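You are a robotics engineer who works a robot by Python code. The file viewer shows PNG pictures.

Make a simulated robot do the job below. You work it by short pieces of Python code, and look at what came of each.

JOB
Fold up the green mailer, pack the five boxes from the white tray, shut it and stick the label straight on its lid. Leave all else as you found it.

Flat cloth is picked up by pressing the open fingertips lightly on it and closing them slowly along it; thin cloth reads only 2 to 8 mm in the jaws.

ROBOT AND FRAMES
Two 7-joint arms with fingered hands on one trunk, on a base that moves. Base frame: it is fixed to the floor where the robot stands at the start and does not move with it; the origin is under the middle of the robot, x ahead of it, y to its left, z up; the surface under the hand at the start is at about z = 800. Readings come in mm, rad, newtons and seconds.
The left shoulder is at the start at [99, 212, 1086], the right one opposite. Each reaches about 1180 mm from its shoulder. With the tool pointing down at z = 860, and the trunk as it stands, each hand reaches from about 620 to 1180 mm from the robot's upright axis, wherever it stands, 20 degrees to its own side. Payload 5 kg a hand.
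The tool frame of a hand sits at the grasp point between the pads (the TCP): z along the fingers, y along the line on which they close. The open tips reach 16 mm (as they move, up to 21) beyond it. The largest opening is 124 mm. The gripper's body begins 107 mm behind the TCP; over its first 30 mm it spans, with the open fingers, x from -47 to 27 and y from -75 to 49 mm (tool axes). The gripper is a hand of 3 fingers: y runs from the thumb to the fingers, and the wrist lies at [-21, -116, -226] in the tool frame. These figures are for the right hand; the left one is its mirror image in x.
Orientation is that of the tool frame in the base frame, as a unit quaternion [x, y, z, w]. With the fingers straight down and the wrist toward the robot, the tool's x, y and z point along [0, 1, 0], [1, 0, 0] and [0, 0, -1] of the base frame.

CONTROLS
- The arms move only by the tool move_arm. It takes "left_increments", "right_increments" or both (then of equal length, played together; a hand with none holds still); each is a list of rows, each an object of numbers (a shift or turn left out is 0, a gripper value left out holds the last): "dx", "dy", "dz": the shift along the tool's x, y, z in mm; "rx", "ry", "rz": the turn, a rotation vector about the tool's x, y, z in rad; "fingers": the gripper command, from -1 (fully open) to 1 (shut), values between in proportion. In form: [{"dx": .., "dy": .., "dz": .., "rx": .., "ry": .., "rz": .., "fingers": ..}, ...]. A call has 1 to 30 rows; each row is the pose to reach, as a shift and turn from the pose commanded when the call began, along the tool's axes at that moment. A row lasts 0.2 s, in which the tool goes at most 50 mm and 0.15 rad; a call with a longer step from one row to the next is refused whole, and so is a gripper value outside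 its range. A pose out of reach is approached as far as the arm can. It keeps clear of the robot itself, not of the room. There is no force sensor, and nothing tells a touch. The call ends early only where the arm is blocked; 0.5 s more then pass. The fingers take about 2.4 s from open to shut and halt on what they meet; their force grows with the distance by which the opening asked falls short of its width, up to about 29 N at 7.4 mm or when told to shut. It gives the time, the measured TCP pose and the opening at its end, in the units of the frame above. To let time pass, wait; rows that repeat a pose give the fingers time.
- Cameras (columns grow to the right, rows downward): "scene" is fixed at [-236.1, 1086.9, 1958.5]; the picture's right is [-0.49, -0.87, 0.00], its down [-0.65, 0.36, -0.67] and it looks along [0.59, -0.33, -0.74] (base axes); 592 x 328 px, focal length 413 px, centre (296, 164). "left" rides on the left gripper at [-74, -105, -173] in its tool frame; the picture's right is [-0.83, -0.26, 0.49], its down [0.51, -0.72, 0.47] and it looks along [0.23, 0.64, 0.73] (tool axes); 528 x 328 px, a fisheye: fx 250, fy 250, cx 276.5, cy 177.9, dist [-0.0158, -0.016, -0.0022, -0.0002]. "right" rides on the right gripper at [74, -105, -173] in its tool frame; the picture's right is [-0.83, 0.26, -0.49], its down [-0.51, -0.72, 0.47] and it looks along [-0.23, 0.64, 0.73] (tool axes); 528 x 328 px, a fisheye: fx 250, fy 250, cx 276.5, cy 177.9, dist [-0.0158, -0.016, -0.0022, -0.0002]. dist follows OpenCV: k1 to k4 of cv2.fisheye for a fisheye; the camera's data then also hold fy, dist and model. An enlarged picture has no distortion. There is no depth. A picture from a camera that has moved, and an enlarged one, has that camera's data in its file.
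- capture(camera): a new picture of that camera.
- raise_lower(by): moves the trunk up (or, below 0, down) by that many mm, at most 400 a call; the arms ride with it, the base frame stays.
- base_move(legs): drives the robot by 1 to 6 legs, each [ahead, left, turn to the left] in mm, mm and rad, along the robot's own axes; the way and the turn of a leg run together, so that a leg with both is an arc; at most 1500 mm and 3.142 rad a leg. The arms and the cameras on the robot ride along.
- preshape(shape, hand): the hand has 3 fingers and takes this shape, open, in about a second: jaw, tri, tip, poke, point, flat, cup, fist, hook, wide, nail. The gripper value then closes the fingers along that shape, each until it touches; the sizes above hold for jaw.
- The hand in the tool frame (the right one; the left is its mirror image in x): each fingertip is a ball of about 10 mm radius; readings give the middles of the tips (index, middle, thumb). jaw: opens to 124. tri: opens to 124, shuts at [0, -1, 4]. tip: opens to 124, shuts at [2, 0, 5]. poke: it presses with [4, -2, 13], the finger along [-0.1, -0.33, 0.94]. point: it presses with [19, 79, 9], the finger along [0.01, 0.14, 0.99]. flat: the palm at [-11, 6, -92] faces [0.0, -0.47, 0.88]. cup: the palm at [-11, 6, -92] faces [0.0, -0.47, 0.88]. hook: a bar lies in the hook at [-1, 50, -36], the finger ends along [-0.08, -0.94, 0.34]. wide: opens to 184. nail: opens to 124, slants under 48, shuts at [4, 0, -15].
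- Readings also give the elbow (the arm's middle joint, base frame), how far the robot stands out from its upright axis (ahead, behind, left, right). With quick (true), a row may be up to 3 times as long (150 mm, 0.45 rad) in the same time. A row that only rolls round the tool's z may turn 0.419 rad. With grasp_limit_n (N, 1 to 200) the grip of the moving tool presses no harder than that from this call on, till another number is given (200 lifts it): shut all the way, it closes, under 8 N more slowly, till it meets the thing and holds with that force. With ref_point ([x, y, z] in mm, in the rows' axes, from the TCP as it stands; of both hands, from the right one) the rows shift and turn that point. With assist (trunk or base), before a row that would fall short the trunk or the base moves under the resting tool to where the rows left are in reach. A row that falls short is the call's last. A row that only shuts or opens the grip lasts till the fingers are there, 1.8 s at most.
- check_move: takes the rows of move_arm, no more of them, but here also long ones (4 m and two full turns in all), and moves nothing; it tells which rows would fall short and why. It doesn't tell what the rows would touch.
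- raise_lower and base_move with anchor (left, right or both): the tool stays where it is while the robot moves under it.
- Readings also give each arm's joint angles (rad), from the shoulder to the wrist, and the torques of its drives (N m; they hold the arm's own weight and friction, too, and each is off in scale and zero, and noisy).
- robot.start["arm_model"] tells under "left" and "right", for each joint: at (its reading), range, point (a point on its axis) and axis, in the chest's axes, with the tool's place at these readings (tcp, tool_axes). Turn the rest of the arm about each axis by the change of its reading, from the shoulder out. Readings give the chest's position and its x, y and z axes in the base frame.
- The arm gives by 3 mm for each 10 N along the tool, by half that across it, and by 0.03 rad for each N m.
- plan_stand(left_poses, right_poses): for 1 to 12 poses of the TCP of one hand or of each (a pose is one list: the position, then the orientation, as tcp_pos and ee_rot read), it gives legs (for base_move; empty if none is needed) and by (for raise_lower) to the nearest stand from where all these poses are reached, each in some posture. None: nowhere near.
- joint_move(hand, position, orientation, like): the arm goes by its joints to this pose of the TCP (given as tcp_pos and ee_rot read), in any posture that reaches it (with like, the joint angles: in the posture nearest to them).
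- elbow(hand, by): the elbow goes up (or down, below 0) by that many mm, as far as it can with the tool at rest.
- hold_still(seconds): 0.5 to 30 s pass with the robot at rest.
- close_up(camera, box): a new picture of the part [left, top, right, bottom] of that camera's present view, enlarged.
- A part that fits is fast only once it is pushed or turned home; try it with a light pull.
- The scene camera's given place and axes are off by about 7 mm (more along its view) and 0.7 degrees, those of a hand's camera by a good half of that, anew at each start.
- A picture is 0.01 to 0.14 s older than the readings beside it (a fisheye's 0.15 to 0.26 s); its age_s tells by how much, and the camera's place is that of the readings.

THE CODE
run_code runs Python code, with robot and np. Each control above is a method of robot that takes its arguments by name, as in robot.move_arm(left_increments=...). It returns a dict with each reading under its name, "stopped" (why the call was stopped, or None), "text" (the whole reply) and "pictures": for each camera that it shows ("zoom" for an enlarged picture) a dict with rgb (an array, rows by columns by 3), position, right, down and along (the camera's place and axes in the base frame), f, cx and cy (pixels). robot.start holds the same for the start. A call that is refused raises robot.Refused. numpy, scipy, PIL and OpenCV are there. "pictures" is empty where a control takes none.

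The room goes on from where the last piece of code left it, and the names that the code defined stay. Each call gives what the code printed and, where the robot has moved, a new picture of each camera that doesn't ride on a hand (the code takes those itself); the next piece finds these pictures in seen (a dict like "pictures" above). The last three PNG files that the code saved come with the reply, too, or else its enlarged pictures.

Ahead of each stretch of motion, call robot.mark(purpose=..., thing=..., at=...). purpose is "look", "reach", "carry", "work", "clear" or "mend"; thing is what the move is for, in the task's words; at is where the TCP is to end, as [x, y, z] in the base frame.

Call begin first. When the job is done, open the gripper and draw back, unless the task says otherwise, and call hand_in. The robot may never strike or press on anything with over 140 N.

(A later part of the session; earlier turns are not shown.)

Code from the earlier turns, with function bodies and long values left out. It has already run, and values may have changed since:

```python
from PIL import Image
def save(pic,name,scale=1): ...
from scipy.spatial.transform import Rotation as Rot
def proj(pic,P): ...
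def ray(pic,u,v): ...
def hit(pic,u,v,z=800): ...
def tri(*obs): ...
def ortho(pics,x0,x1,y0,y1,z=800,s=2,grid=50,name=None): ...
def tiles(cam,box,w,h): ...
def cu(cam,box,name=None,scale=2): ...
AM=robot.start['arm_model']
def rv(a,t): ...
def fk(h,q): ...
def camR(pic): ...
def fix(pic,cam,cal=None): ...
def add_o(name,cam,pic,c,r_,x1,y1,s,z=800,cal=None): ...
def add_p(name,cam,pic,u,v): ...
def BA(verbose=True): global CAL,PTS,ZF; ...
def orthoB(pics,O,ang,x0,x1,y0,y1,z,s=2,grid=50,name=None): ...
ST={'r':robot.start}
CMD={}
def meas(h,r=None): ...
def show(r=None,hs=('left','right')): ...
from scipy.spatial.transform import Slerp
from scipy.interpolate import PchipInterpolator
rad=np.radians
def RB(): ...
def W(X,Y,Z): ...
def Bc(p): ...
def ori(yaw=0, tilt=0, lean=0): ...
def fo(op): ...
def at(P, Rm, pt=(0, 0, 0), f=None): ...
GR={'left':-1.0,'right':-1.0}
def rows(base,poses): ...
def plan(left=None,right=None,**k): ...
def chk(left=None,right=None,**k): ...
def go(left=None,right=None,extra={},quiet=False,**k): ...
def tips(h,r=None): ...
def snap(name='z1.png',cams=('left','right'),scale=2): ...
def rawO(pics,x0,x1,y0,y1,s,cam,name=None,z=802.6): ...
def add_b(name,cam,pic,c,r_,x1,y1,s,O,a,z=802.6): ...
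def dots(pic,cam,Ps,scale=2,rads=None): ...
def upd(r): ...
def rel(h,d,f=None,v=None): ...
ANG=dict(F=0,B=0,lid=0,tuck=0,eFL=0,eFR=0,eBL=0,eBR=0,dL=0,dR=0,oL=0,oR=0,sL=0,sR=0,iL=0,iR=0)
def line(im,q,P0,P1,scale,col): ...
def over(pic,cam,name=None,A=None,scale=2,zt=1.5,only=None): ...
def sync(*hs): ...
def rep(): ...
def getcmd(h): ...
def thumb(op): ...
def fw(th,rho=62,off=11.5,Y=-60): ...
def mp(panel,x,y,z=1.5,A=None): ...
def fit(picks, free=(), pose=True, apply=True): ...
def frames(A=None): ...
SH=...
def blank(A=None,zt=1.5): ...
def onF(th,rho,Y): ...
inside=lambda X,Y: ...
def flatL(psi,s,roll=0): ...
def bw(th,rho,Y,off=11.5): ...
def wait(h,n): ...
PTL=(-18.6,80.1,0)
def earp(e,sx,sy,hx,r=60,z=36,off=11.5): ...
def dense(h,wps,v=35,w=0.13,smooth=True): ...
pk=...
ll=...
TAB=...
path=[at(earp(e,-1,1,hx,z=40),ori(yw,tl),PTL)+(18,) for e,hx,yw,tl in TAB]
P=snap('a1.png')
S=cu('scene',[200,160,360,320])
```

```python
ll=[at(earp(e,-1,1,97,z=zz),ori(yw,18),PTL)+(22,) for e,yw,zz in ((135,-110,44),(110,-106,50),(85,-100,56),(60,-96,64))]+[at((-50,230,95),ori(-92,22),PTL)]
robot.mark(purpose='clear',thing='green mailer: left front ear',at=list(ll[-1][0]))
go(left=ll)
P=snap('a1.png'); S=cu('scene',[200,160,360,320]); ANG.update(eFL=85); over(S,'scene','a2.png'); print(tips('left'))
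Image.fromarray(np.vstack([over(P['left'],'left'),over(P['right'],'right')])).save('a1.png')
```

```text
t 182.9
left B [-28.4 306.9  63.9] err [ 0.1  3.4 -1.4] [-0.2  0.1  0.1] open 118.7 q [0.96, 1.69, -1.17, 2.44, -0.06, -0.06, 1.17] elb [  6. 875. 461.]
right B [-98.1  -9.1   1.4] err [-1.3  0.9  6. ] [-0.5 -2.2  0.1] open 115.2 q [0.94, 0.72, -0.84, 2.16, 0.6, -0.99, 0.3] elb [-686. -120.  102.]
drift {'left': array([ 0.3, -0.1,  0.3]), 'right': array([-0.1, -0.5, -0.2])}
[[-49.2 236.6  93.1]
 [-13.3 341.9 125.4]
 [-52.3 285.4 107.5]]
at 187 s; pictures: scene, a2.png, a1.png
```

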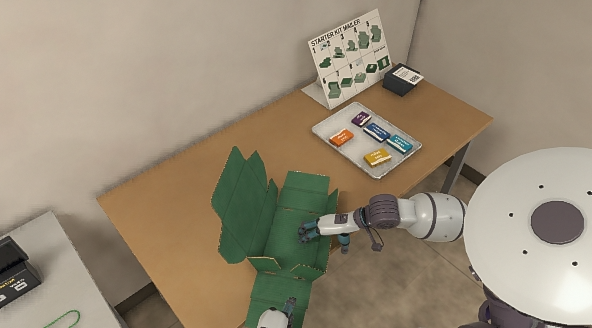

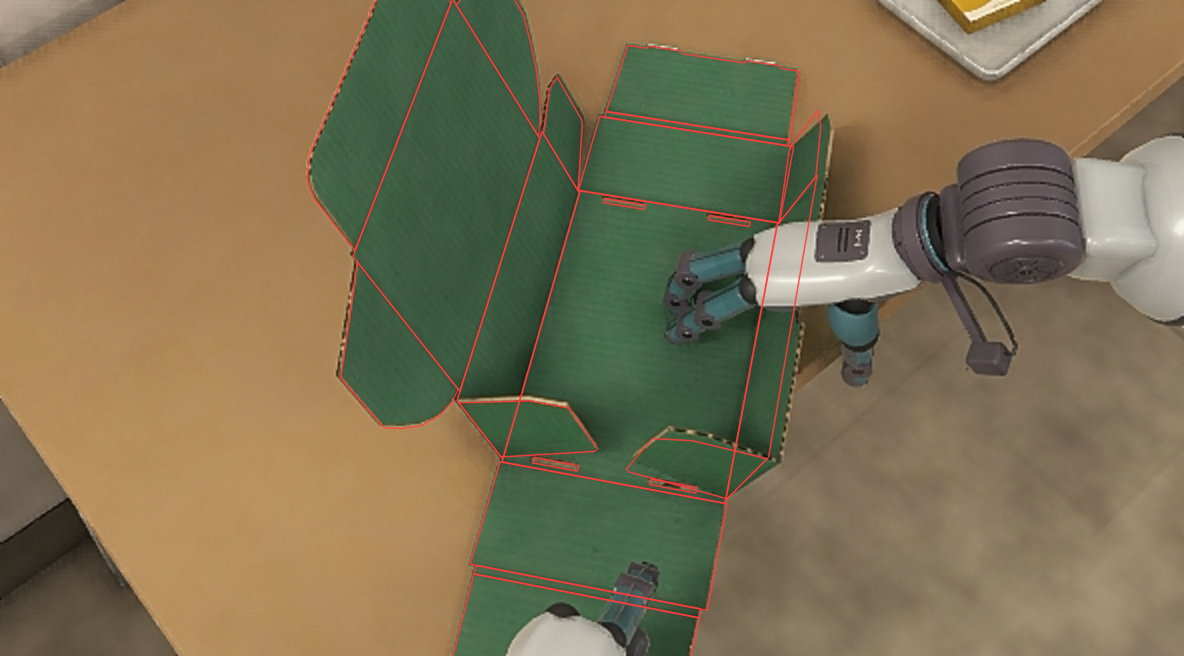

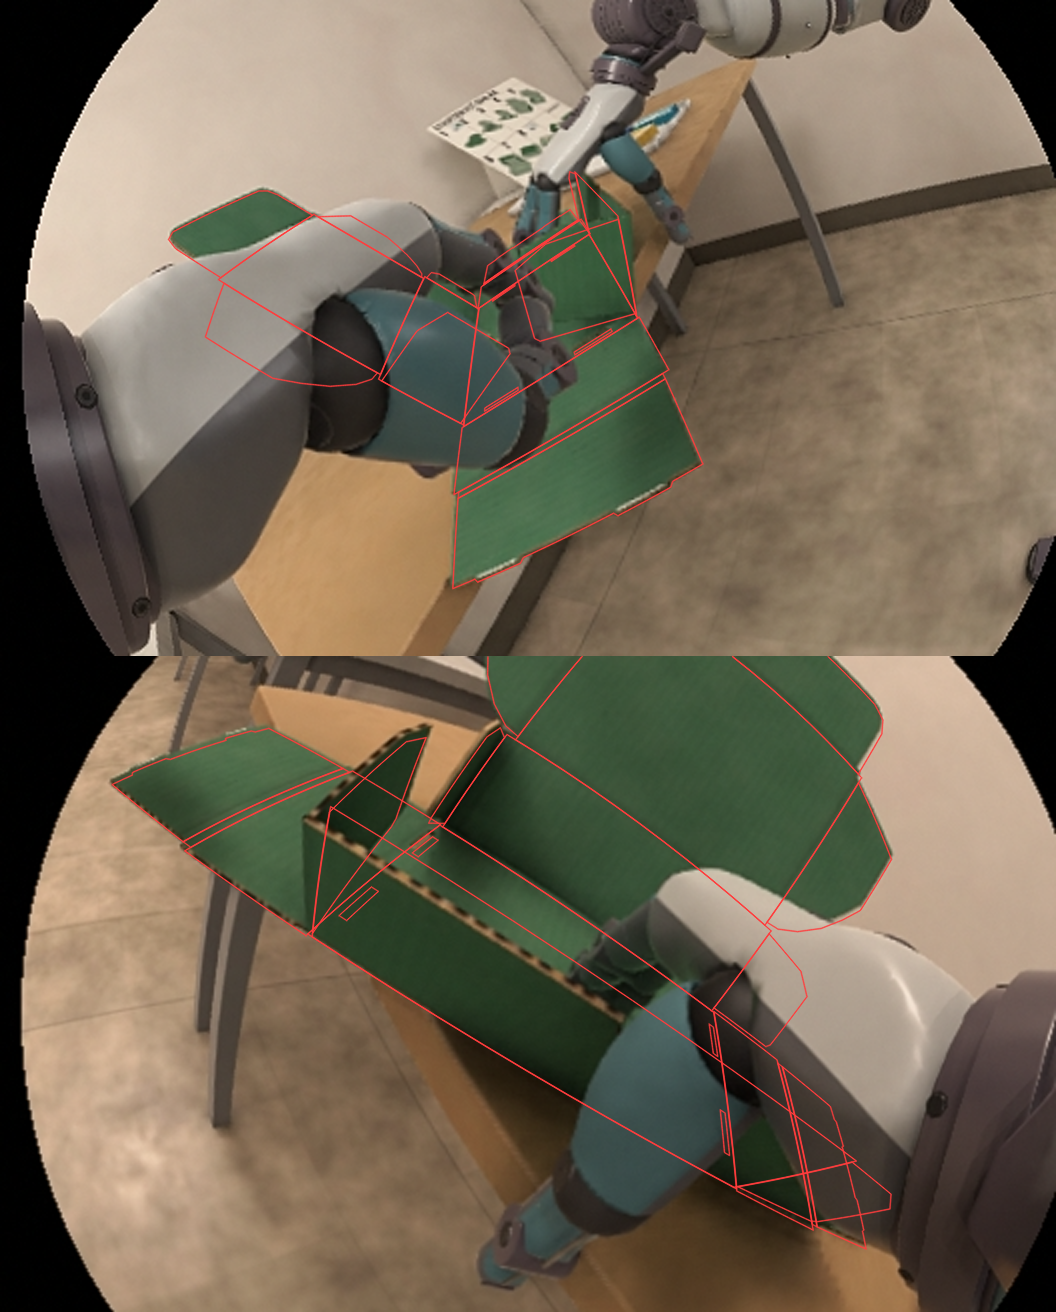

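```python
ANG.update(F=63,eFL=88)
Rn=ori(-115,25)
ll=[at((60,228,95),ori(-106,24),PTL),at((135,178,68),Rn,PTL),at((130,118,55),Rn,PTL)+(25,),at((97,116,58),Rn,PTL)+(12,)]
l2=[at((125,150,58),Rn,PTL)+(25,),at((115,235,70),ori(-108,30),PTL),at((50,310,80),ori(-98,42),PTL)]
robot.mark(purpose='work',thing='green mailer: back wall',at=list(ll[-1][0]))
chk(left=ll+l2); go(left=ll,quiet=True)
S=cu('scene',[200,130,360,320]); ANG.update(B=90); over(S,'scene','a1.png')
robot.mark(purpose='reach',thing='green mailer: left side wall',at=list(l2[-1][0]))
go(left=l2,quiet=True)
r=upd(robot.preshape(shape='jaw',hand='left')); GR['left']=-1; rep()
S=cu('scene',[200,130,360,320]); ANG.update(B=80); over(S,'scene','a2.png');
```

```text
20 rows: every row is in reach
left fingertips at the last pose, as now bent (base frame): [[190.0, 993.0, 878.0], [140.0, 1097.0, 872.0], [152.0, 1028.0, 875.0]]
t 195.9
left B [ 78.2 365.8  27.3] err [ 0.5 -1.  -0.5] [-0.1  0.2 -0.4] open 111.3 q [0.38, 1.69, -0.79, 1.99, 0.61, 0.76, 0.4] elb [ 26. 857. 460.]
right B [-97.2  -8.3   1.9] err [-0.4  1.4  6.7] [-0.5 -2.2  0.1] open 115.4 q [0.94, 0.71, -0.83, 2.16, 0.6, -0.99, 0.3] elb [-686. -121.  100.]
drift {'left': array([1. , 0.4, 1.4]), 'right': array([ 0. ,  0.3, -0.2])}
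at 199 s; pictures: scene, a1.png, a2.png
```

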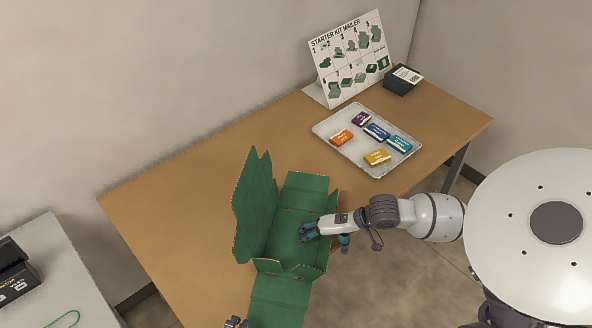

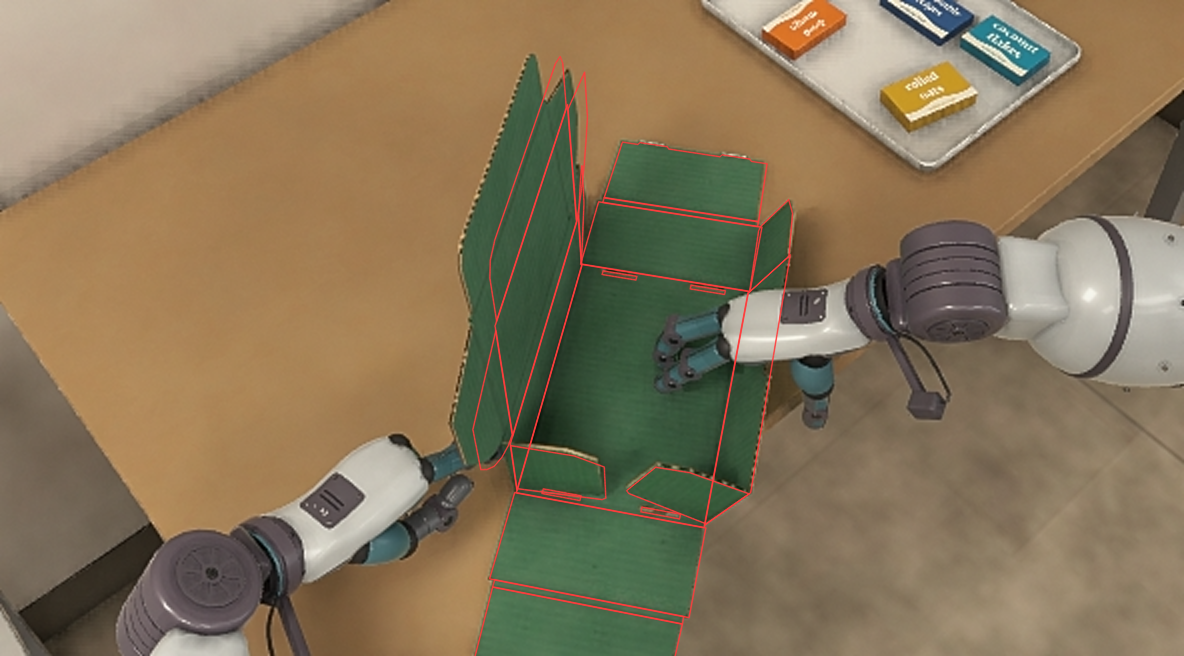

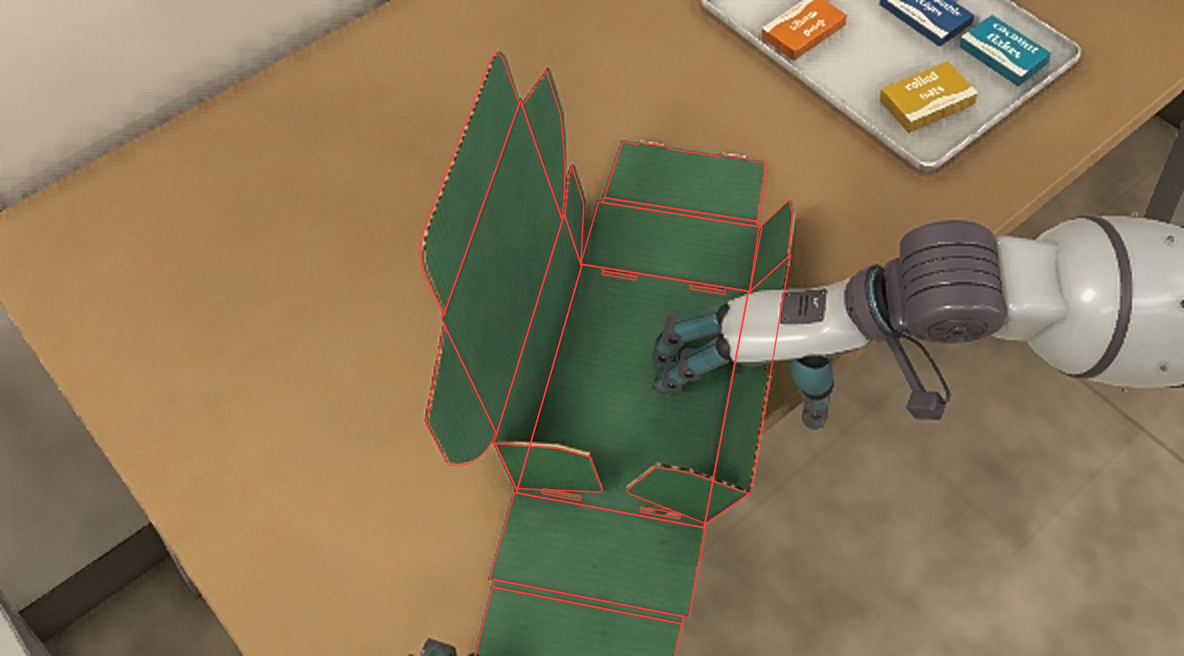

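```python
ps=snap('z1.png')
a=over(ps['left'],'left'); b=over(ps['right'],'right')
Image.fromarray(np.vstack([a,b])).save('a1.png')
sc=robot.capture(camera='scene')['pictures']['scene']
save(sc,'a2.png',2)
rep()
print(ST['r'].keys())
```

```text
t 195.9
left B [ 78.2 365.8  27.3] err [ 0.8 -0.8 -0.9] [-0.1  0.1 -0.4] open 111.3 q [0.38, 1.69, -0.79, 1.99, 0.61, 0.76, 0.4] elb [ 26. 857. 460.]
right B [-97.2  -8.3   1.9] err [-0.4  1.8  6.7] [-0.5 -2.2  0.1] open 115.4 q [0.94, 0.71, -0.83, 2.16, 0.6, -0.99, 0.3] elb [-686. -121.  100.]
drift {'left': array([-0.3, -0.2,  0.3]), 'right': array([-0. , -0.5,  0. ])}
dict_keys(['stopped', 'text', 'time_s', 'left_tcp_pos', 'left_ee_rot', 'left_opening', 'left_shape', 'left_fingertips', 'left_joint angles', 'left_joint torques', 'left_elbow', 'right_tcp_pos', 'right_ee_rot', 'right_opening', 'right_shape', 'right_fingertips', 'right_joint angles', 'right_joint torques', 'right_elbow', 'trunk travel left (down, up)', 'robot x, y, heading', 'stands out', 'chest position', 'chest axes', 'pictures'])
at 206 s; pictures: scene, z1.png, a1.png, a2.png
```

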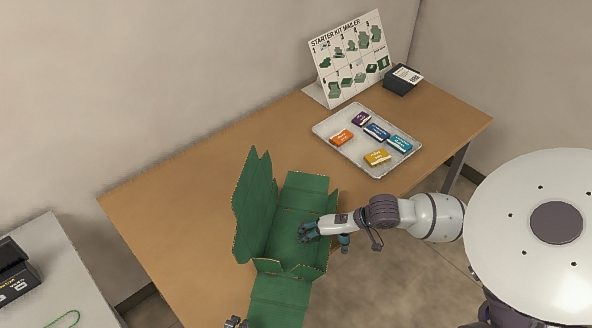

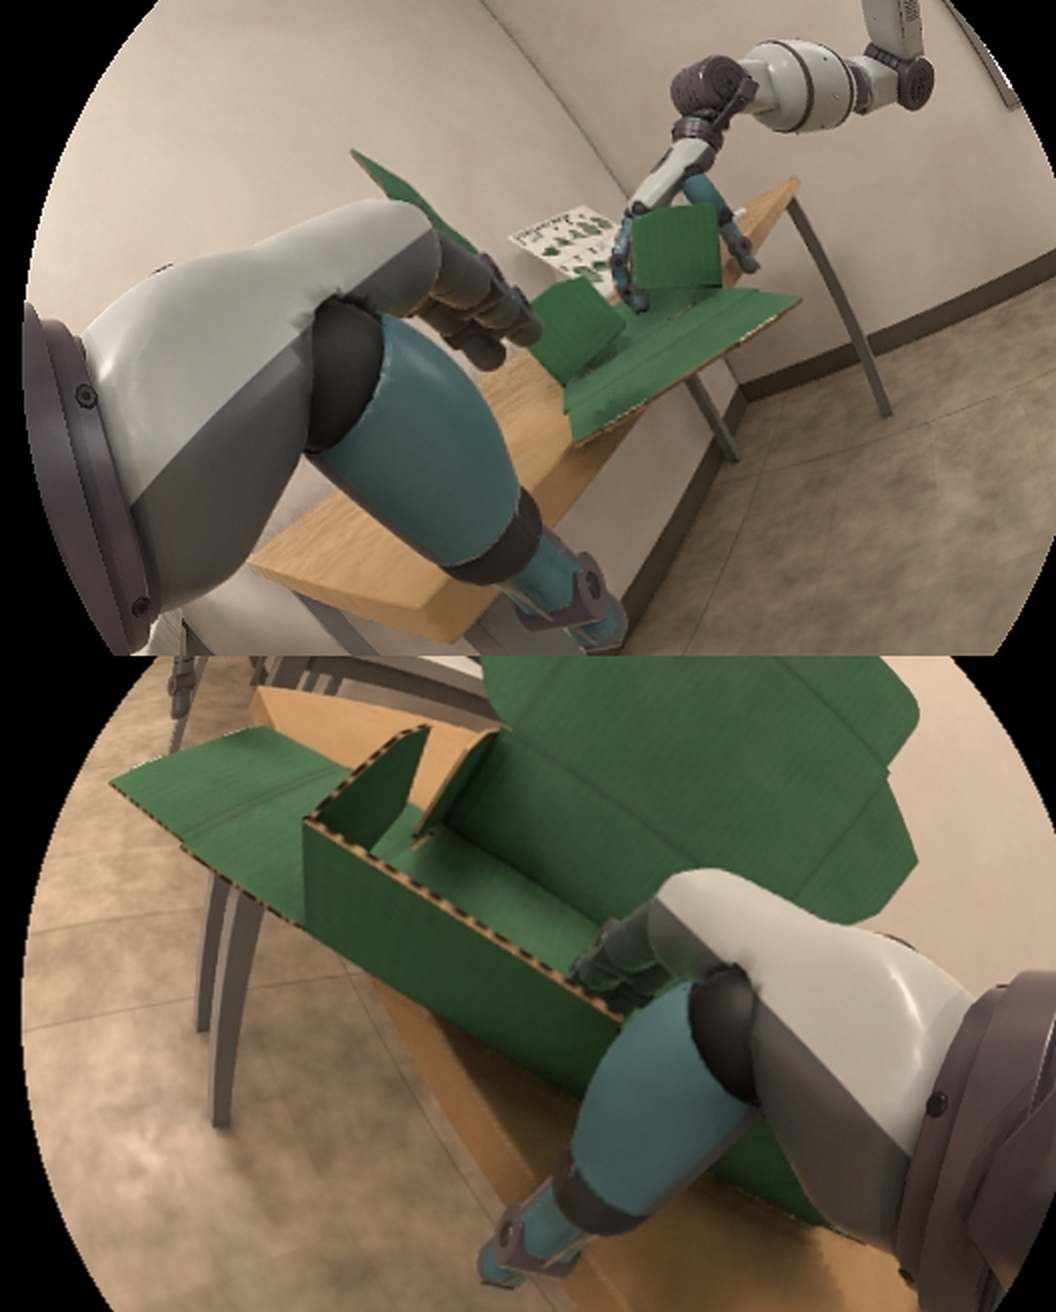

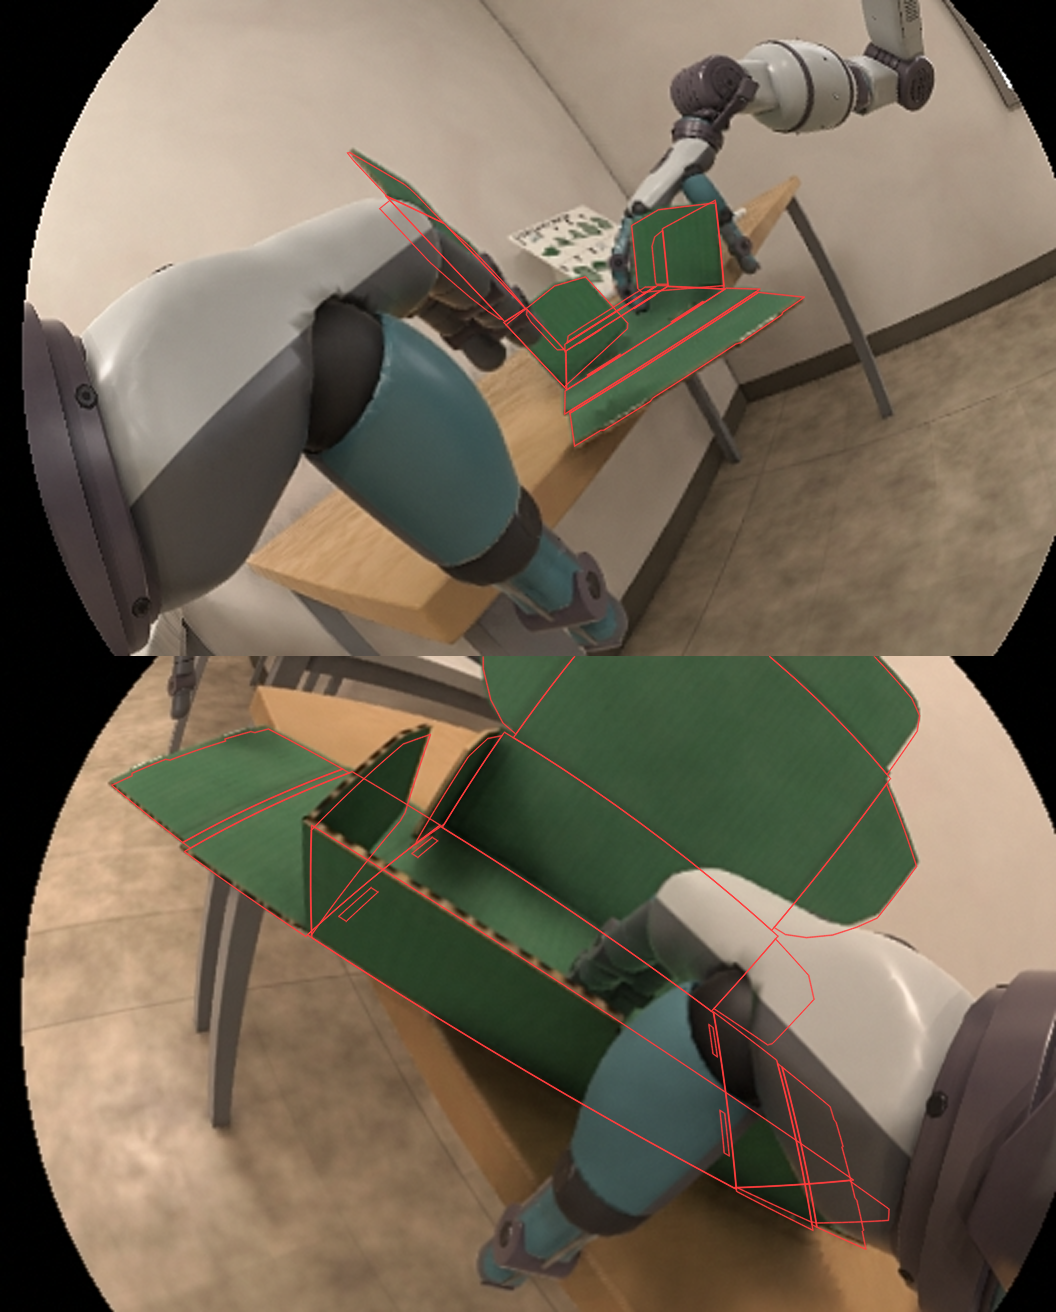

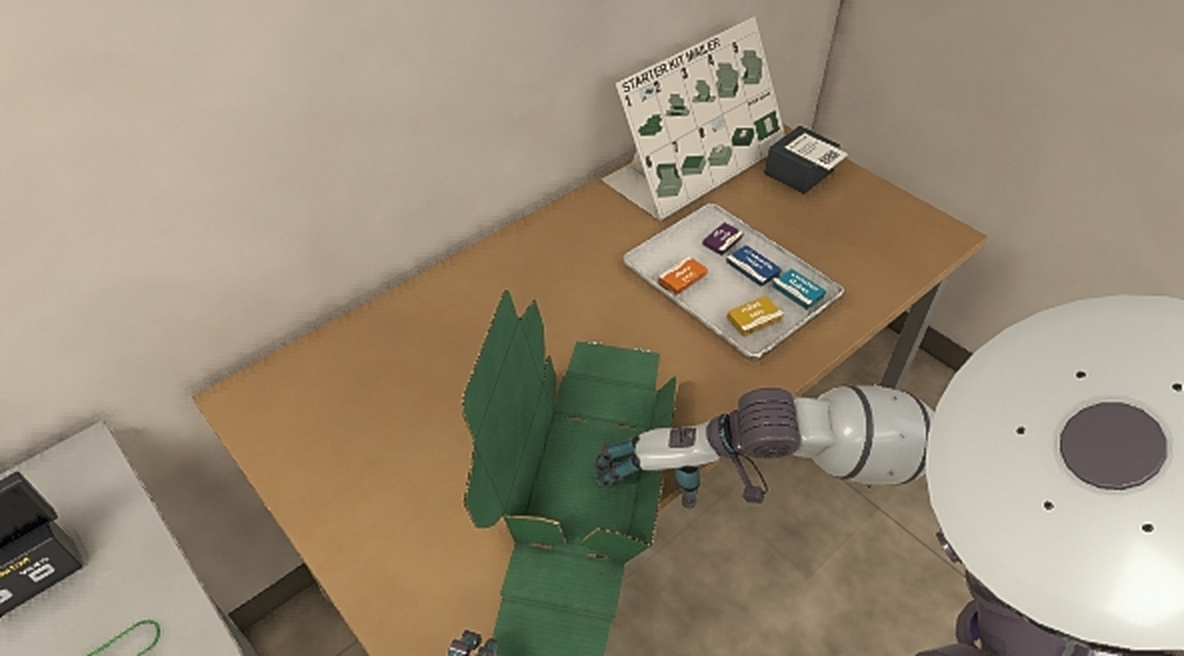

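```python
def FT(h,op): return np.array([(3.5 if h=='left' else -3.5),op/2+10,4.4])
def TH(op): return np.array([0,-(op/2+10.5),3.5])
def sw(h,sy,X,yp,z,tilt,op,yaw=None,lean=0):
    # fingertip centre at y' (outward of the side crease), height z
    return at((X,sy*(128+yp),z),ori(-90*sy if yaw is None else yaw,tilt,lean),FT(h,op),fo(op))
def arcO(th,rho=140,off=12):
    t=rad(th); return rho*np.cos(t)+off*np.sin(t),1.5+rho*np.sin(t)-off*np.cos(t)
def arcI(ph,r=55,off=12,piv=(-2,87)):
    t=rad(ph); return piv[0]-r*np.sin(t)+off*np.cos(t),piv[1]+r*np.cos(t)+off*np.sin(t)
X0=-20
L1=[sw('left',1,25,208,35,60,105),sw('left',1,-15,200,-25,80,90),sw('left',1,X0,140,-34,85,80)]
for th in range(10,91,10):
    off=np.interp(th,[0,30,60,90],[30,21,14,12]); tl=np.interp(th,[0,30,60,90],[85,75,60,45])
    L1.append(sw('left',1,X0,*arcO(th,140,off),tl,78))
L2=[sw('left',1,X0,*arcI(ph,np.interp(ph,[0,90],[55,50])),np.interp(ph,[0,90],[45,40]),78) for ph in range(15,91,15)]
L3=[sw('left',1,X0,-50,58,18,43),sw('left',1,X0,-18,40,-6,9)]
r=chk(left=L1+L2+L3)
for w in L1: print(Bc(w[0]).round(0), round(inside(*Bc(w[0]+w[1]@TH(78))[:2])), Bc(w[0]+w[1]@TH(78)).round(0))
```

```text
24 rows: left hand would fall short: row 21, 22, 23, 24 (row 21: joint 3, 5 at its end (1 is at the shoulder); short by 1.0 mm and 0.07 rad; another posture of the arm reaches the last pose; with assist the robot looks for a place from which the rows are in reach)
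left fingertips at the last pose, as now bent (base frame): [[335.0, 764.0, 833.0], [351.0, 782.0, 832.0], [232.0, 861.0, 849.0]]
[ 21. 371. -17.] -117 [ 21. 393. -62.]
[-18. 342. -78.] -121 [ -18.  347. -128.]
[-23. 277. -83.] -84 [ -24.  278. -133.]
[-24. 282. -49.] -88 [-23. 286. -98.]
[-24. 282. -20.] -90 [-24. 289. -69.]
[-24. 277.   7.] -89 [-24. 286. -42.]
[-24. 268.  33.] -86 [-24. 282. -15.]
[-23. 255.  56.] -81 [-23. 273.   9.]
[-24. 238.  76.] -73 [-24. 260.  31.]
[-23. 220.  91.] -64 [-23. 246.  48.]
[-24. 200. 102.] -54 [-24. 229.  62.]
[-23. 178. 110.] -43 [-24. 210.  72.]
at 209 s; pictures: scene
```

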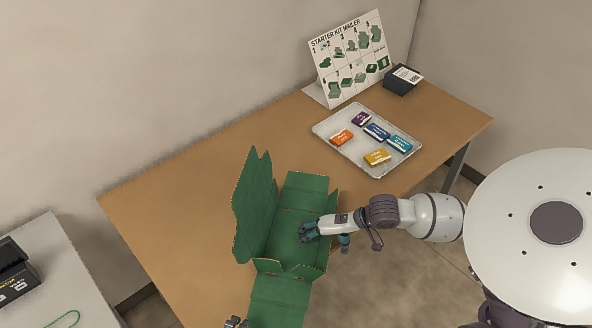

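```python
am=robot.start['arm_model']['left']
print(am if isinstance(am,list) else {k:v for k,v in am.items()})
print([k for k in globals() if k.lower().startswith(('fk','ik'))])
for tl,ln in [(10,0),(0,0),(-6,10),(-6,20),(10,15)]:
    L3=[sw('left',1,X0,-50,58,25,43,lean=ln*.6),sw('left',1,X0,-18,40,tl,9,lean=ln)]
    print(tl,ln); r=chk(left=L1+L2+L3)
```

```text
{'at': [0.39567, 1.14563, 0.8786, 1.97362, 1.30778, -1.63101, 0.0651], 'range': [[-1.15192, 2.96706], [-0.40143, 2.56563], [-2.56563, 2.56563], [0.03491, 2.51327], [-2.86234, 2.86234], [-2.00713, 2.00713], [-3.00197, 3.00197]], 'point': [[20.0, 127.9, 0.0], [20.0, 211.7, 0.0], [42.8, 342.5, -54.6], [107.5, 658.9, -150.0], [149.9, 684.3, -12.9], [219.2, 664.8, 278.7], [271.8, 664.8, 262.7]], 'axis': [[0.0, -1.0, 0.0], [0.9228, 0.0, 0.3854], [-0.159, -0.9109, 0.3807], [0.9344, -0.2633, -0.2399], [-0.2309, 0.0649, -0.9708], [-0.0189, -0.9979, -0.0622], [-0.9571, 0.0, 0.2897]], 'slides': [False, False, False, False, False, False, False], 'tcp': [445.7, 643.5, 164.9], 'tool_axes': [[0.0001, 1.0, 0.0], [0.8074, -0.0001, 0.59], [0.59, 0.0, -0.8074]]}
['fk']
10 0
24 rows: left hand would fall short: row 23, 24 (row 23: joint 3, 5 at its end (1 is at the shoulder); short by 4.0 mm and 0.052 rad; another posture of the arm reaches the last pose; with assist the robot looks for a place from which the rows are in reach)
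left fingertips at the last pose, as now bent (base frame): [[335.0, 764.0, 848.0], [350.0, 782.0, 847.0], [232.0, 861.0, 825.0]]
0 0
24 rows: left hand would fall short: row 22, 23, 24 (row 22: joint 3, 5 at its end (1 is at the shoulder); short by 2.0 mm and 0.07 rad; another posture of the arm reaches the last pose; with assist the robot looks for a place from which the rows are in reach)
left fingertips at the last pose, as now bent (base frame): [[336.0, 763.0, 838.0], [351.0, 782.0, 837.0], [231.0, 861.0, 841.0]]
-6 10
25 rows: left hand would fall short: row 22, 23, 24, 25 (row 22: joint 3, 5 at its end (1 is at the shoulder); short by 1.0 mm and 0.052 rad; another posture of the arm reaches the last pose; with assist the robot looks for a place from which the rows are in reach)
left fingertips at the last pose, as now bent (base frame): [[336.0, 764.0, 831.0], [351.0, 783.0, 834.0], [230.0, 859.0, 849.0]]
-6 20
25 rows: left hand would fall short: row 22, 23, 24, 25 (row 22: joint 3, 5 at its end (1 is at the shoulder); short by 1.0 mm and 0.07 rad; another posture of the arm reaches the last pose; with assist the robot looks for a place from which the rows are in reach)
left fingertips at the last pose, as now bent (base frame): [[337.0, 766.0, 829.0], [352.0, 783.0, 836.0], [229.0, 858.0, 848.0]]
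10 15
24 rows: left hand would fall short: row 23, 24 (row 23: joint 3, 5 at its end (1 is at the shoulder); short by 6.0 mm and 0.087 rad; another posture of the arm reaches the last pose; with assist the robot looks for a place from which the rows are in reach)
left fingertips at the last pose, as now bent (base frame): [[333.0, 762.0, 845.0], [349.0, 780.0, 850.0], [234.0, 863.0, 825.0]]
at 212 s; pictures: scene
```

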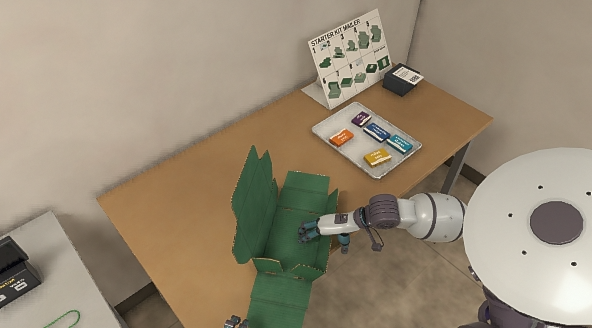

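```python
def chest(r=None):
    r=r or ST['r']; return np.array(r['chest position']),np.array(r['chest axes']).T
def fkw(h,q,ch=None):
    c,M=ch or chest(); p,Rm,pts,ax=fk(h,q); return c+M@p,M@Rm,c+pts@M.T,ax@M.T
q0=np.array(ST['r']['left_joint angles']); p,Rm,pts,ax=fkw('left',q0); print(p,ST['r']['left_tcp_pos'],pts.round(0))
def ikstep(h,q,P,Rm,ch=None,n=30,lim=True):
    q=np.array(q,float); rg=np.array(AM[h]['range'])
    for i in range(n):
        p,Rc,pts,ax=fkw(h,q,ch); e=np.r_[(P-p)/300,Rot.from_matrix(Rm@Rc.T).as_rotvec()]
        if np.linalg.norm(e)<1e-4: break
        J=np.vstack([np.cross(ax,p-pts).T/300,ax.T]); dq=J.T@np.linalg.solve(J@J.T+1e-4*np.eye(6),e)
        q+=dq*min(1,0.3/np.abs(dq).max())
        if lim: q=np.clip(q,rg[:,0],rg[:,1])
    return q,np.linalg.norm(e)
def follow(h,wps,q=None,show=2,ch=None):
    q=np.array(ST['r'][h+'_joint angles']) if q is None else q
    n,g=dense(h,wps)
    for i,(P,Rm,f) in enumerate(g(n)):
        q,e=ikstep(h,q,P,Rm,ch)
        if show and (i%show==0 or i==n-1): print(i+1,q.round(2),round(e,3),'elb',Bc(fkw(h,q,ch)[2][3]).round(0))
    return q
L3=[sw('left',1,X0,-50,58,18,43),sw('left',1,X0,-18,40,-6,9)]
q=follow('left',L1+L2+L3)
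```

```text
[ 168.1 1047.9  827.6] [167.3, 1048.4, 827.3] [[-208.  758. 1232.]
 [-218.  841. 1232.]
 [-232.  983. 1248.]
 [-244. 1320. 1260.]
 [-154. 1317. 1145.]
 [  25. 1238.  917.]
 [  62. 1198.  907.]]
1 [ 0.4  1.6 -0.9  2.   0.8  0.9  0.2] 0.0 elb [ 20. 860. 437.]
3 [ 0.3  1.5 -1.   1.9  0.8  1.1  0. ] 0.0 elb [  4. 865. 347.]
5 [ 0.4  1.2 -1.   1.7  0.7  1.3  0.1] 0.0 elb [-33. 846. 225.]
7 [ 0.4  1.  -1.   1.6  0.6  1.3  0.1] 0.0 elb [-50. 807. 156.]
9 [ 0.4  1.2 -0.9  1.8  0.7  1.2  0. ] 0.0 elb [-28. 837. 218.]
11 [ 0.4  1.4 -0.9  2.1  0.9  0.9 -0.1] 0.0 elb [ -0. 855. 302.]
13 [ 0.5  1.4 -0.8  2.3  1.1  0.5 -0.2] 0.0 elb [ 16. 853. 349.]
15 [ 0.8  1.4 -0.9  2.3  2.2  0.2 -1.1] 0.0 elb [ 36. 819. 314.]
17 [ 1.2  1.3 -1.3  2.3  2.6  0.2 -1.6] 0.0 elb [ 71. 763. 303.]
19 [ 2.   1.2 -2.2  2.3  2.9  0.4 -1.5] 0.0 elb [125. 687. 410.]
21 [ 2.5  0.8 -2.6  2.3  2.9  0.4 -1.2] 0.251 elb [136. 566. 551.]
23 [ 2.8  0.5 -2.6  2.3  2.9  0.4 -1. ] 0.795 elb [ 79. 460. 677.]
24 [ 2.8  0.4 -2.6  2.3  2.9  0.3 -0.9] 0.914 elb [ 38. 413. 720.]
at 212 s; pictures: none, as the robot has not moved
```

```python
def mk(ln=0,yw=-90,X0=-20):
    L1=[sw('left',1,25,208,35,60,105),sw('left',1,-15,200,-25,80,90),sw('left',1,X0,140,-34,85,80)]
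    for th in range(10,91,10):
        off=np.interp(th,[0,30,60,90],[30,21,14,12]); tl=np.interp(th,[0,30,60,90],[85,75,60,45])
        k=np.interp(th,[0,30,90],[0,0,1])
        L1.append(sw('left',1,X0,*arcO(th,140,off),tl,78,yaw=-90+k*(yw+90),lean=k*ln))
    L2=[sw('left',1,X0,*arcI(ph,np.interp(ph,[0,90],[55,50])),np.interp(ph,[0,90],[45,40]),78,yaw=yw,lean=ln) for ph in range(15,91,15)]
    L3=[sw('left',1,X0,-50,58,18,43,yaw=(yw-90)/2,lean=ln/2),sw('left',1,X0,-18,40,-6,9)]
    return L1,L2,L3
for ln,yw in [(-8,-90),(-15,-90),(8,-90),(15,-90),(0,-80),(0,-100)]:
    a,b,c=mk(ln,yw); print(ln,yw,follow('left',a+b,show=0).round(2),follow('left',a+b+c,show=0).round(2)); r=robot.check_move(left_increments=rows(CMD['left'],plan(a+b+c)[0]['left'])); print('   ',r['text'][:150])
```

```text
-8 -90 [ 1.1  1.3 -1.2  2.2  2.4  0.2 -1.2] [ 2.8  0.4 -2.6  2.3  2.9  0.3 -0.9]
    left hand would fall short: row 21, 22, 23, 24 (row 21: joint 3, 5 at its end (1 is at the shoulder); short by 1.0 mm and 0.052 rad; another posture o
-15 -90 [ 1.1  1.3 -1.2  2.2  2.3  0.1 -0.9] [ 2.8  0.4 -2.6  2.3  2.9  0.3 -0.9]
    left hand would fall short: row 22, 23, 24 (row 22: joint 3, 5 at its end (1 is at the shoulder); short by 4.0 mm and 0.157 rad; another posture of th
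8 -90 [ 1.1  1.2 -1.2  2.3  2.6  0.3 -1.7] [ 2.8  0.4 -2.6  2.3  2.9  0.3 -0.9]
    left hand would fall short: row 21, 22, 23, 24 (row 21: joint 3, 5 at its end (1 is at the shoulder); short by 1.0 mm and 0.087 rad; another posture o
15 -90 [ 1.   1.2 -1.1  2.3  2.6  0.3 -1.9] [ 2.8  0.4 -2.6  2.3  2.9  0.3 -0.9]
    left hand would fall short: row 21, 22, 23, 24 (row 21: joint 3, 5 at its end (1 is at the shoulder); short by 1.0 mm and 0.087 rad; another posture o
0 -80 [ 0.9  1.2 -1.   2.4  2.7  0.5 -1.8] [ 2.8  0.4 -2.6  2.3  2.9  0.3 -0.9]
    left hand would fall short: row 21, 22, 23, 24 (row 21: joint 3, 5 at its end (1 is at the shoulder); short by 1.0 mm and 0.087 rad; another posture o
0 -100 [ 1.2  1.3 -1.2  2.2  0.3  0.1  0.8] [ 2.2  1.  -2.1  2.2  1.  -0.7  0.7]
    every row is in reach
left fingertips at the last pose, as now bent (base frame): [[335.0, 764.0, 833.0], [351.0, 782.0, 832.0], [232.0, 861.0, 849.0]
at 218 s; pictures: scene
```

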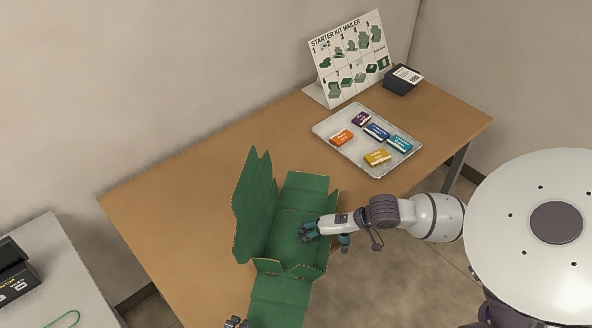

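```python
L1,L2,L3=mk(0,-101)
q=follow('left',L1+L2+L3)
robot.mark(purpose='reach',thing='left side wall of the green mailer',at=L1[2][0].tolist())
go(left=L1[:3],quiet=True)
robot.mark(purpose='work',thing='left side wall of the green mailer',at=L1[8][0].tolist())
go(left=[w+(25,) for w in L1[3:9]])
ps=snap('z1.png')
A={'oL':60}
Image.fromarray(np.vstack([over(ps[c],c,A=A) for c in ('left','right')])).save('a1.png')
import os; os.remove('z1.png')
print(tips('left').round(1),tips('right').round(1))
```

```text
1 [ 0.4  1.6 -0.9  2.   0.8  0.9  0.2] 0.0 elb [ 20. 860. 437.]
3 [ 0.3  1.5 -1.   1.9  0.8  1.1  0. ] 0.0 elb [  4. 865. 346.]
5 [ 0.4  1.2 -1.   1.7  0.7  1.3  0.1] 0.0 elb [-33. 846. 224.]
7 [ 0.5  1.  -1.   1.6  0.6  1.3  0.1] 0.0 elb [-50. 806. 155.]
9 [ 0.4  1.2 -0.9  1.8  0.7  1.2  0. ] 0.0 elb [-27. 837. 220.]
11 [ 0.4  1.4 -0.9  2.1  0.8  0.9 -0. ] 0.0 elb [  3. 853. 306.]
13 [ 0.6  1.4 -0.8  2.2  0.8  0.5  0.2] 0.0 elb [ 21. 848. 350.]
15 [ 1.   1.4 -1.1  2.2  0.3  0.2  0.8] 0.0 elb [ 49. 808. 332.]
17 [ 1.3  1.3 -1.4  2.2  0.2  0.1  0.9] 0.0 elb [ 77. 758. 313.]
19 [ 1.8  1.2 -1.9  2.2  0.3 -0.2  1. ] 0.0 elb [113. 711. 375.]
21 [ 2.1  1.1 -2.2  2.2  0.5 -0.4  0.9] 0.0 elb [135. 655. 434.]
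23 [ 2.3  0.9 -2.3  2.2  0.8 -0.5  0.8] 0.0 elb [144. 593. 491.]
24 [ 2.4  0.9 -2.4  2.2  1.  -0.6  0.8] 0.0 elb [143. 562. 518.]
t 223.3
left B [-21.5 240.5  72.3] err [ 1.1  1.2 -1.5] [-0.3  0.2 -0.1] open 79.0 q [0.44, 1.43, -0.79, 2.17, 0.81, 0.68, 0.07] elb [ 13. 855. 338.]
right B [-97.2  -8.5   1.8] err [-0.2  1.7  6.5] [-0.5 -2.2 -0. ] open 115.2 q [0.94, 0.71, -0.83, 2.16, 0.6, -0.99, 0.3] elb [-683. -121.  102.]
drift {'left': array([-1.8,  0.6, -1.7]), 'right': array([-0.2, -0.1,  0.1])}
[[-30.9 213.  111.1]
 [ -8.2 210.5 112.6]
 [-19.5 261.9  27. ]] [[ -27.6    0.1   14.2]
 [ -25.5  -23.    13.4]
 [-166.6   -9.   -16.4]]
at 227 s; pictures: scene, a1.png
```

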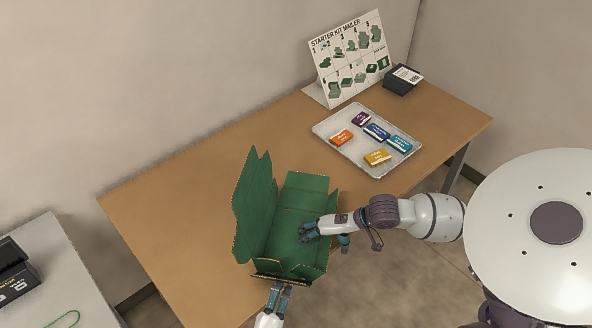

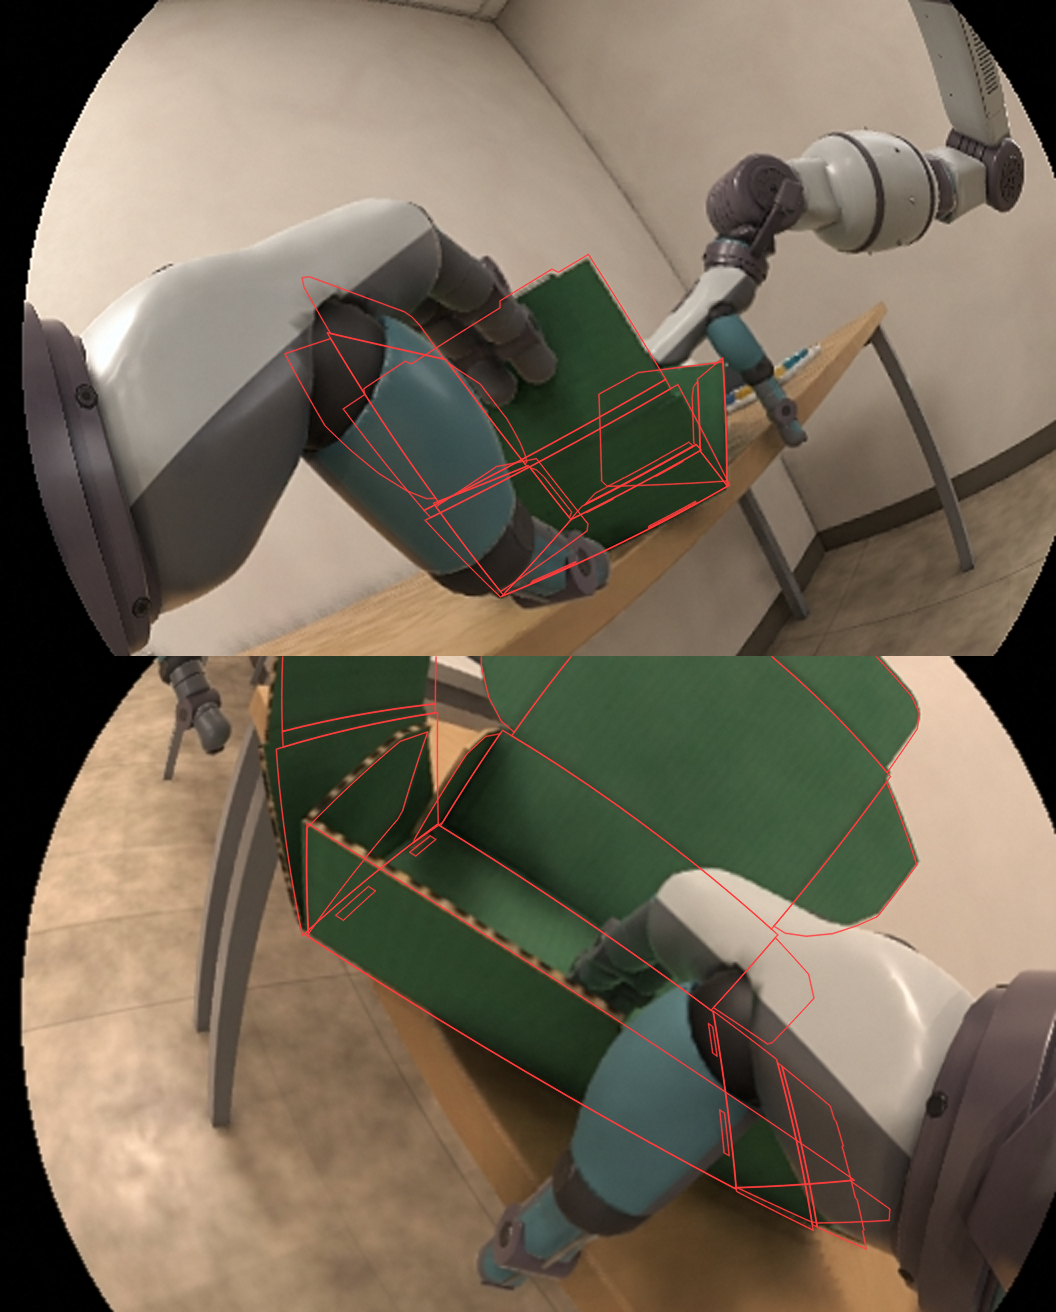

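```python
def show(A=None,name='a1.png',only=None):
    global ps
    ps={c:robot.capture(camera=c)['pictures'][c] for c in ('left','right')}
    Image.fromarray(np.vstack([over(ps[c],c,A=A,only=only) for c in ('left','right')])).save(name)
robot.mark(purpose='work',thing='left side wall and inner wall of the green mailer',at=L2[2][0].tolist())
go(left=[w+(20,) for w in L1[9:]+L2[:3]])
show({'oL':91,'sL':25,'iL':20},only=['oL','sL','iL','eFL','eBL','F','base'])
print(tips('left').round(1),tips('right').round(1))
```

```text
t 228.9
left B [-17.4 134.7 103.7] err [-2.  -1.2  1.3] [-0.1 -0.3  0.1] open 78.3 q [1.12, 1.32, -1.15, 2.22, 0.22, 0.11, 0.85] elb [ 59. 792. 318.]
right B [-97.3  -8.6   1.8] err [-0.2  1.6  6.5] [-0.5 -2.2 -0. ] open 115.2 q [0.94, 0.71, -0.83, 2.16, 0.6, -0.99, 0.3] elb [-681. -121.  101.]
drift {'left': array([ 0.6, -0.5, -0.4]), 'right': array([0., 0., 0.])}
[[-31.6  97.9 132. ]
 [ -9.7  94.3 133.1]
 [-10.7 168.3  67.1]] [[ -27.6   -0.    14.2]
 [ -25.5  -23.1   13.4]
 [-166.6   -9.   -16.4]]
at 232 s; pictures: scene, a1.png
```

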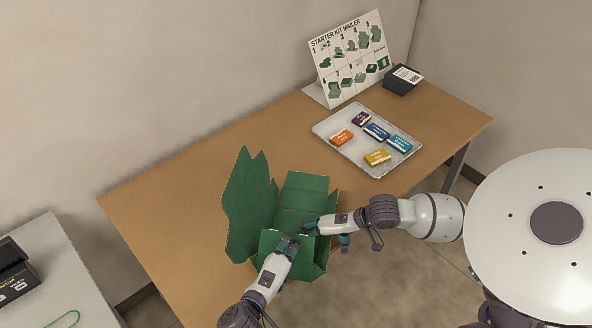

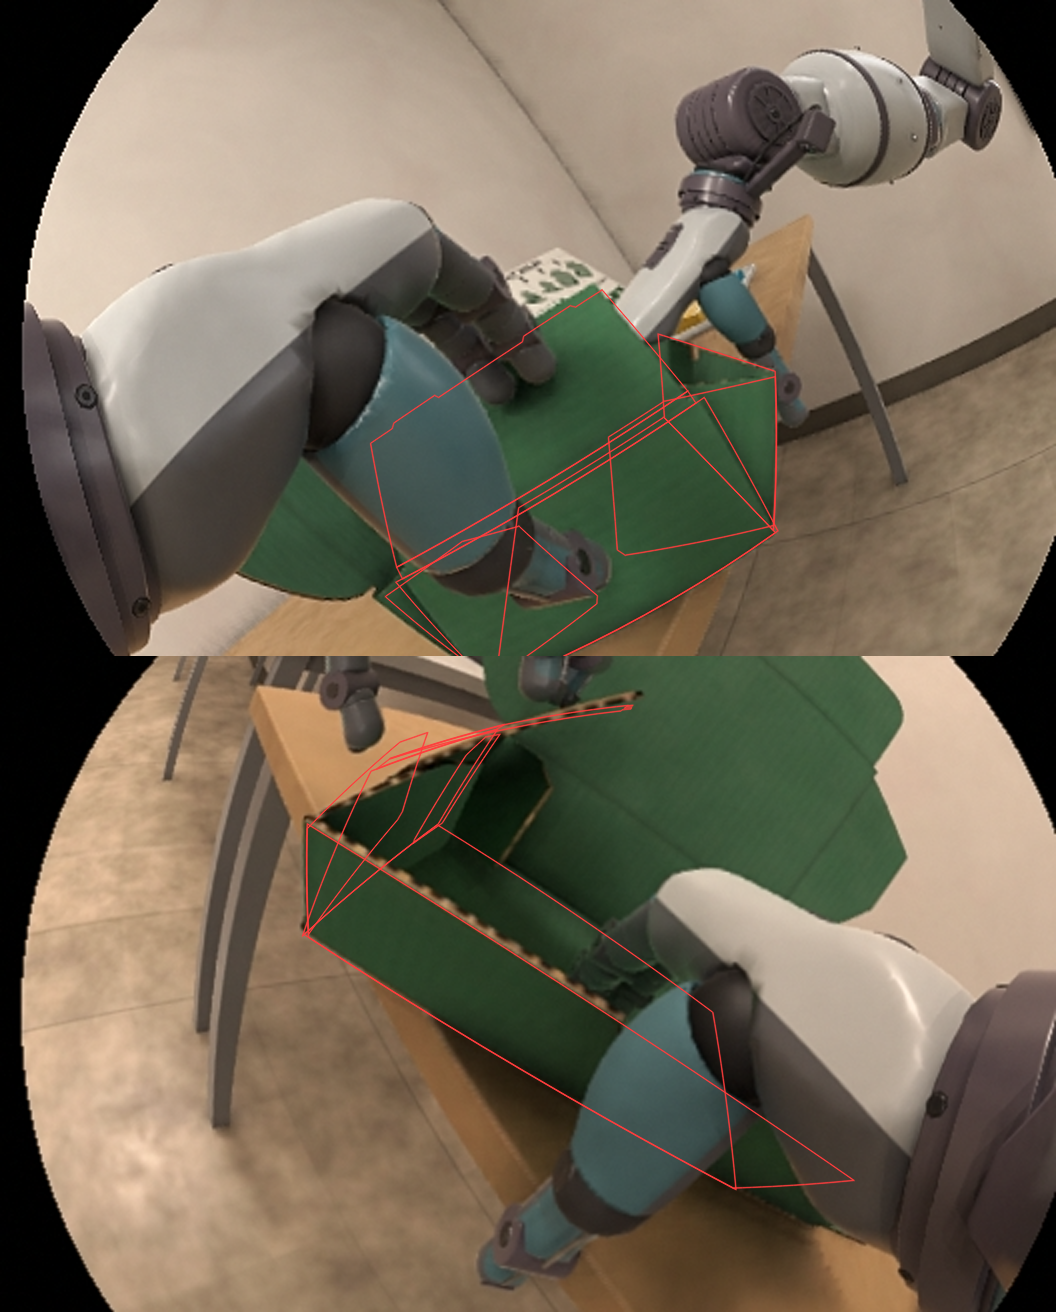

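```python
z1=cu('right',[130,0,330,160],'a1.png',2)
z2=cu('left',[240,120,420,300],'a2.png',2)
z3=cu('scene',[215,135,355,295],'a3.png',2)
print(z1['rgb'].shape,z2['rgb'].shape,z3['rgb'].shape); print(SH)
```

```text
(528, 528, 3) (528, 528, 3) (328, 592, 3)
{'base': [(84.5, 128), (84.5, -128), (-84.5, -128), (-84.5, 128)], 'F': [(-84.5, 125.5), (-165.5, 125.5), (-165.5, -125.5), (-84.5, -125.5)], 'B': [(84.5, 125.5), (166, 125.5), (166, -125.5), (84.5, -125.5)], 'lid': [(166, 118), (330.5, 118), (330.5, -118), (166, -118)], 'tuck': [(330.5, 113.5), (386, 113.5), (400, 107.5), (406, 93), (406, -93), (400, -107.5), (386, -113.5), (330.5, -113.5)], 'eFL': [(-87.5, 125.5), (-87.5, 202), (-91, 205.5), (-146.5, 205.5), (-159, 180), (-163, 125.5)], 'eBL': [(87.5, 125.5), (87.5, 202), (91, 205.5), (146.5, 205.5), (159, 180), (163, 125.5)], 'dL': [(169, 118), (171, 130), (181, 147), (198, 165), (218, 179), (237.5, 190), (298, 190), (324, 118)], 'oL': [(86, 128), (86, 210), (-86, 210), (-86, 128)], 'sL': [(81.5, 210), (81.5, 216.5), (-81.5, 216.5), (-81.5, 210)], 'iL': [(81.5, 216.5), (79, 296), (62, 296), (60, 299), (30, 299), (28, 296), (-28, 296), (-30, 299), (-60, 299), (-62, 296), (-79, 296), (-81.5, 216.5)], 'slotL1': [(27.5, 119.6), (27.5, 124.2), (62, 124.2), (62, 119.6)], 'slotL-1': [(-27.5, 119.6), (-27.5, 124.2), (-62, 124.2), (-62, 119.6)], 'eFR': [(-87.5, -125.5), (-87.5, -202), (-91, -205.5), (-146.5, -205.5), (-159, -180), (-163, -125.5)], 'eBR': [(87.5, -125.5), (87.5, -202), (91, -205.5), (146.5, -205.5), (159, -180), (163, -125.5)], 'dR': [(169, -118), (171, -130), (181, -147), (198, -165), (218, -179), (237.5, -190), (298, -190), (324, -118)], 'oR': [(86, -128), (86, -210), (-86, -210), (-86, -128)], 'sR': [(81.5, -210), (81.5, -216.5), (-81.5, -216.5), (-81.5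, -210)], 'iR': [(81.5, -216.5), (79, -296), (62, -296), (60, -299), (30, -299), (28, -296), (-28, -296), (-30, -299), (-60, -299), (-62, -296), (-79, -296), (-81.5, -216.5)], 'slotR1': [(27.5, -119.6), (27.5, -124.2), (62, -124.2), (62, -119.6)], 'slotR-1': [(-27.5, -119.6), (-27.5, -124.2), (-62, -124.2), (-62, -119.6)]}
at 236 s; pictures: a1.png, a2.png, a3.png
```

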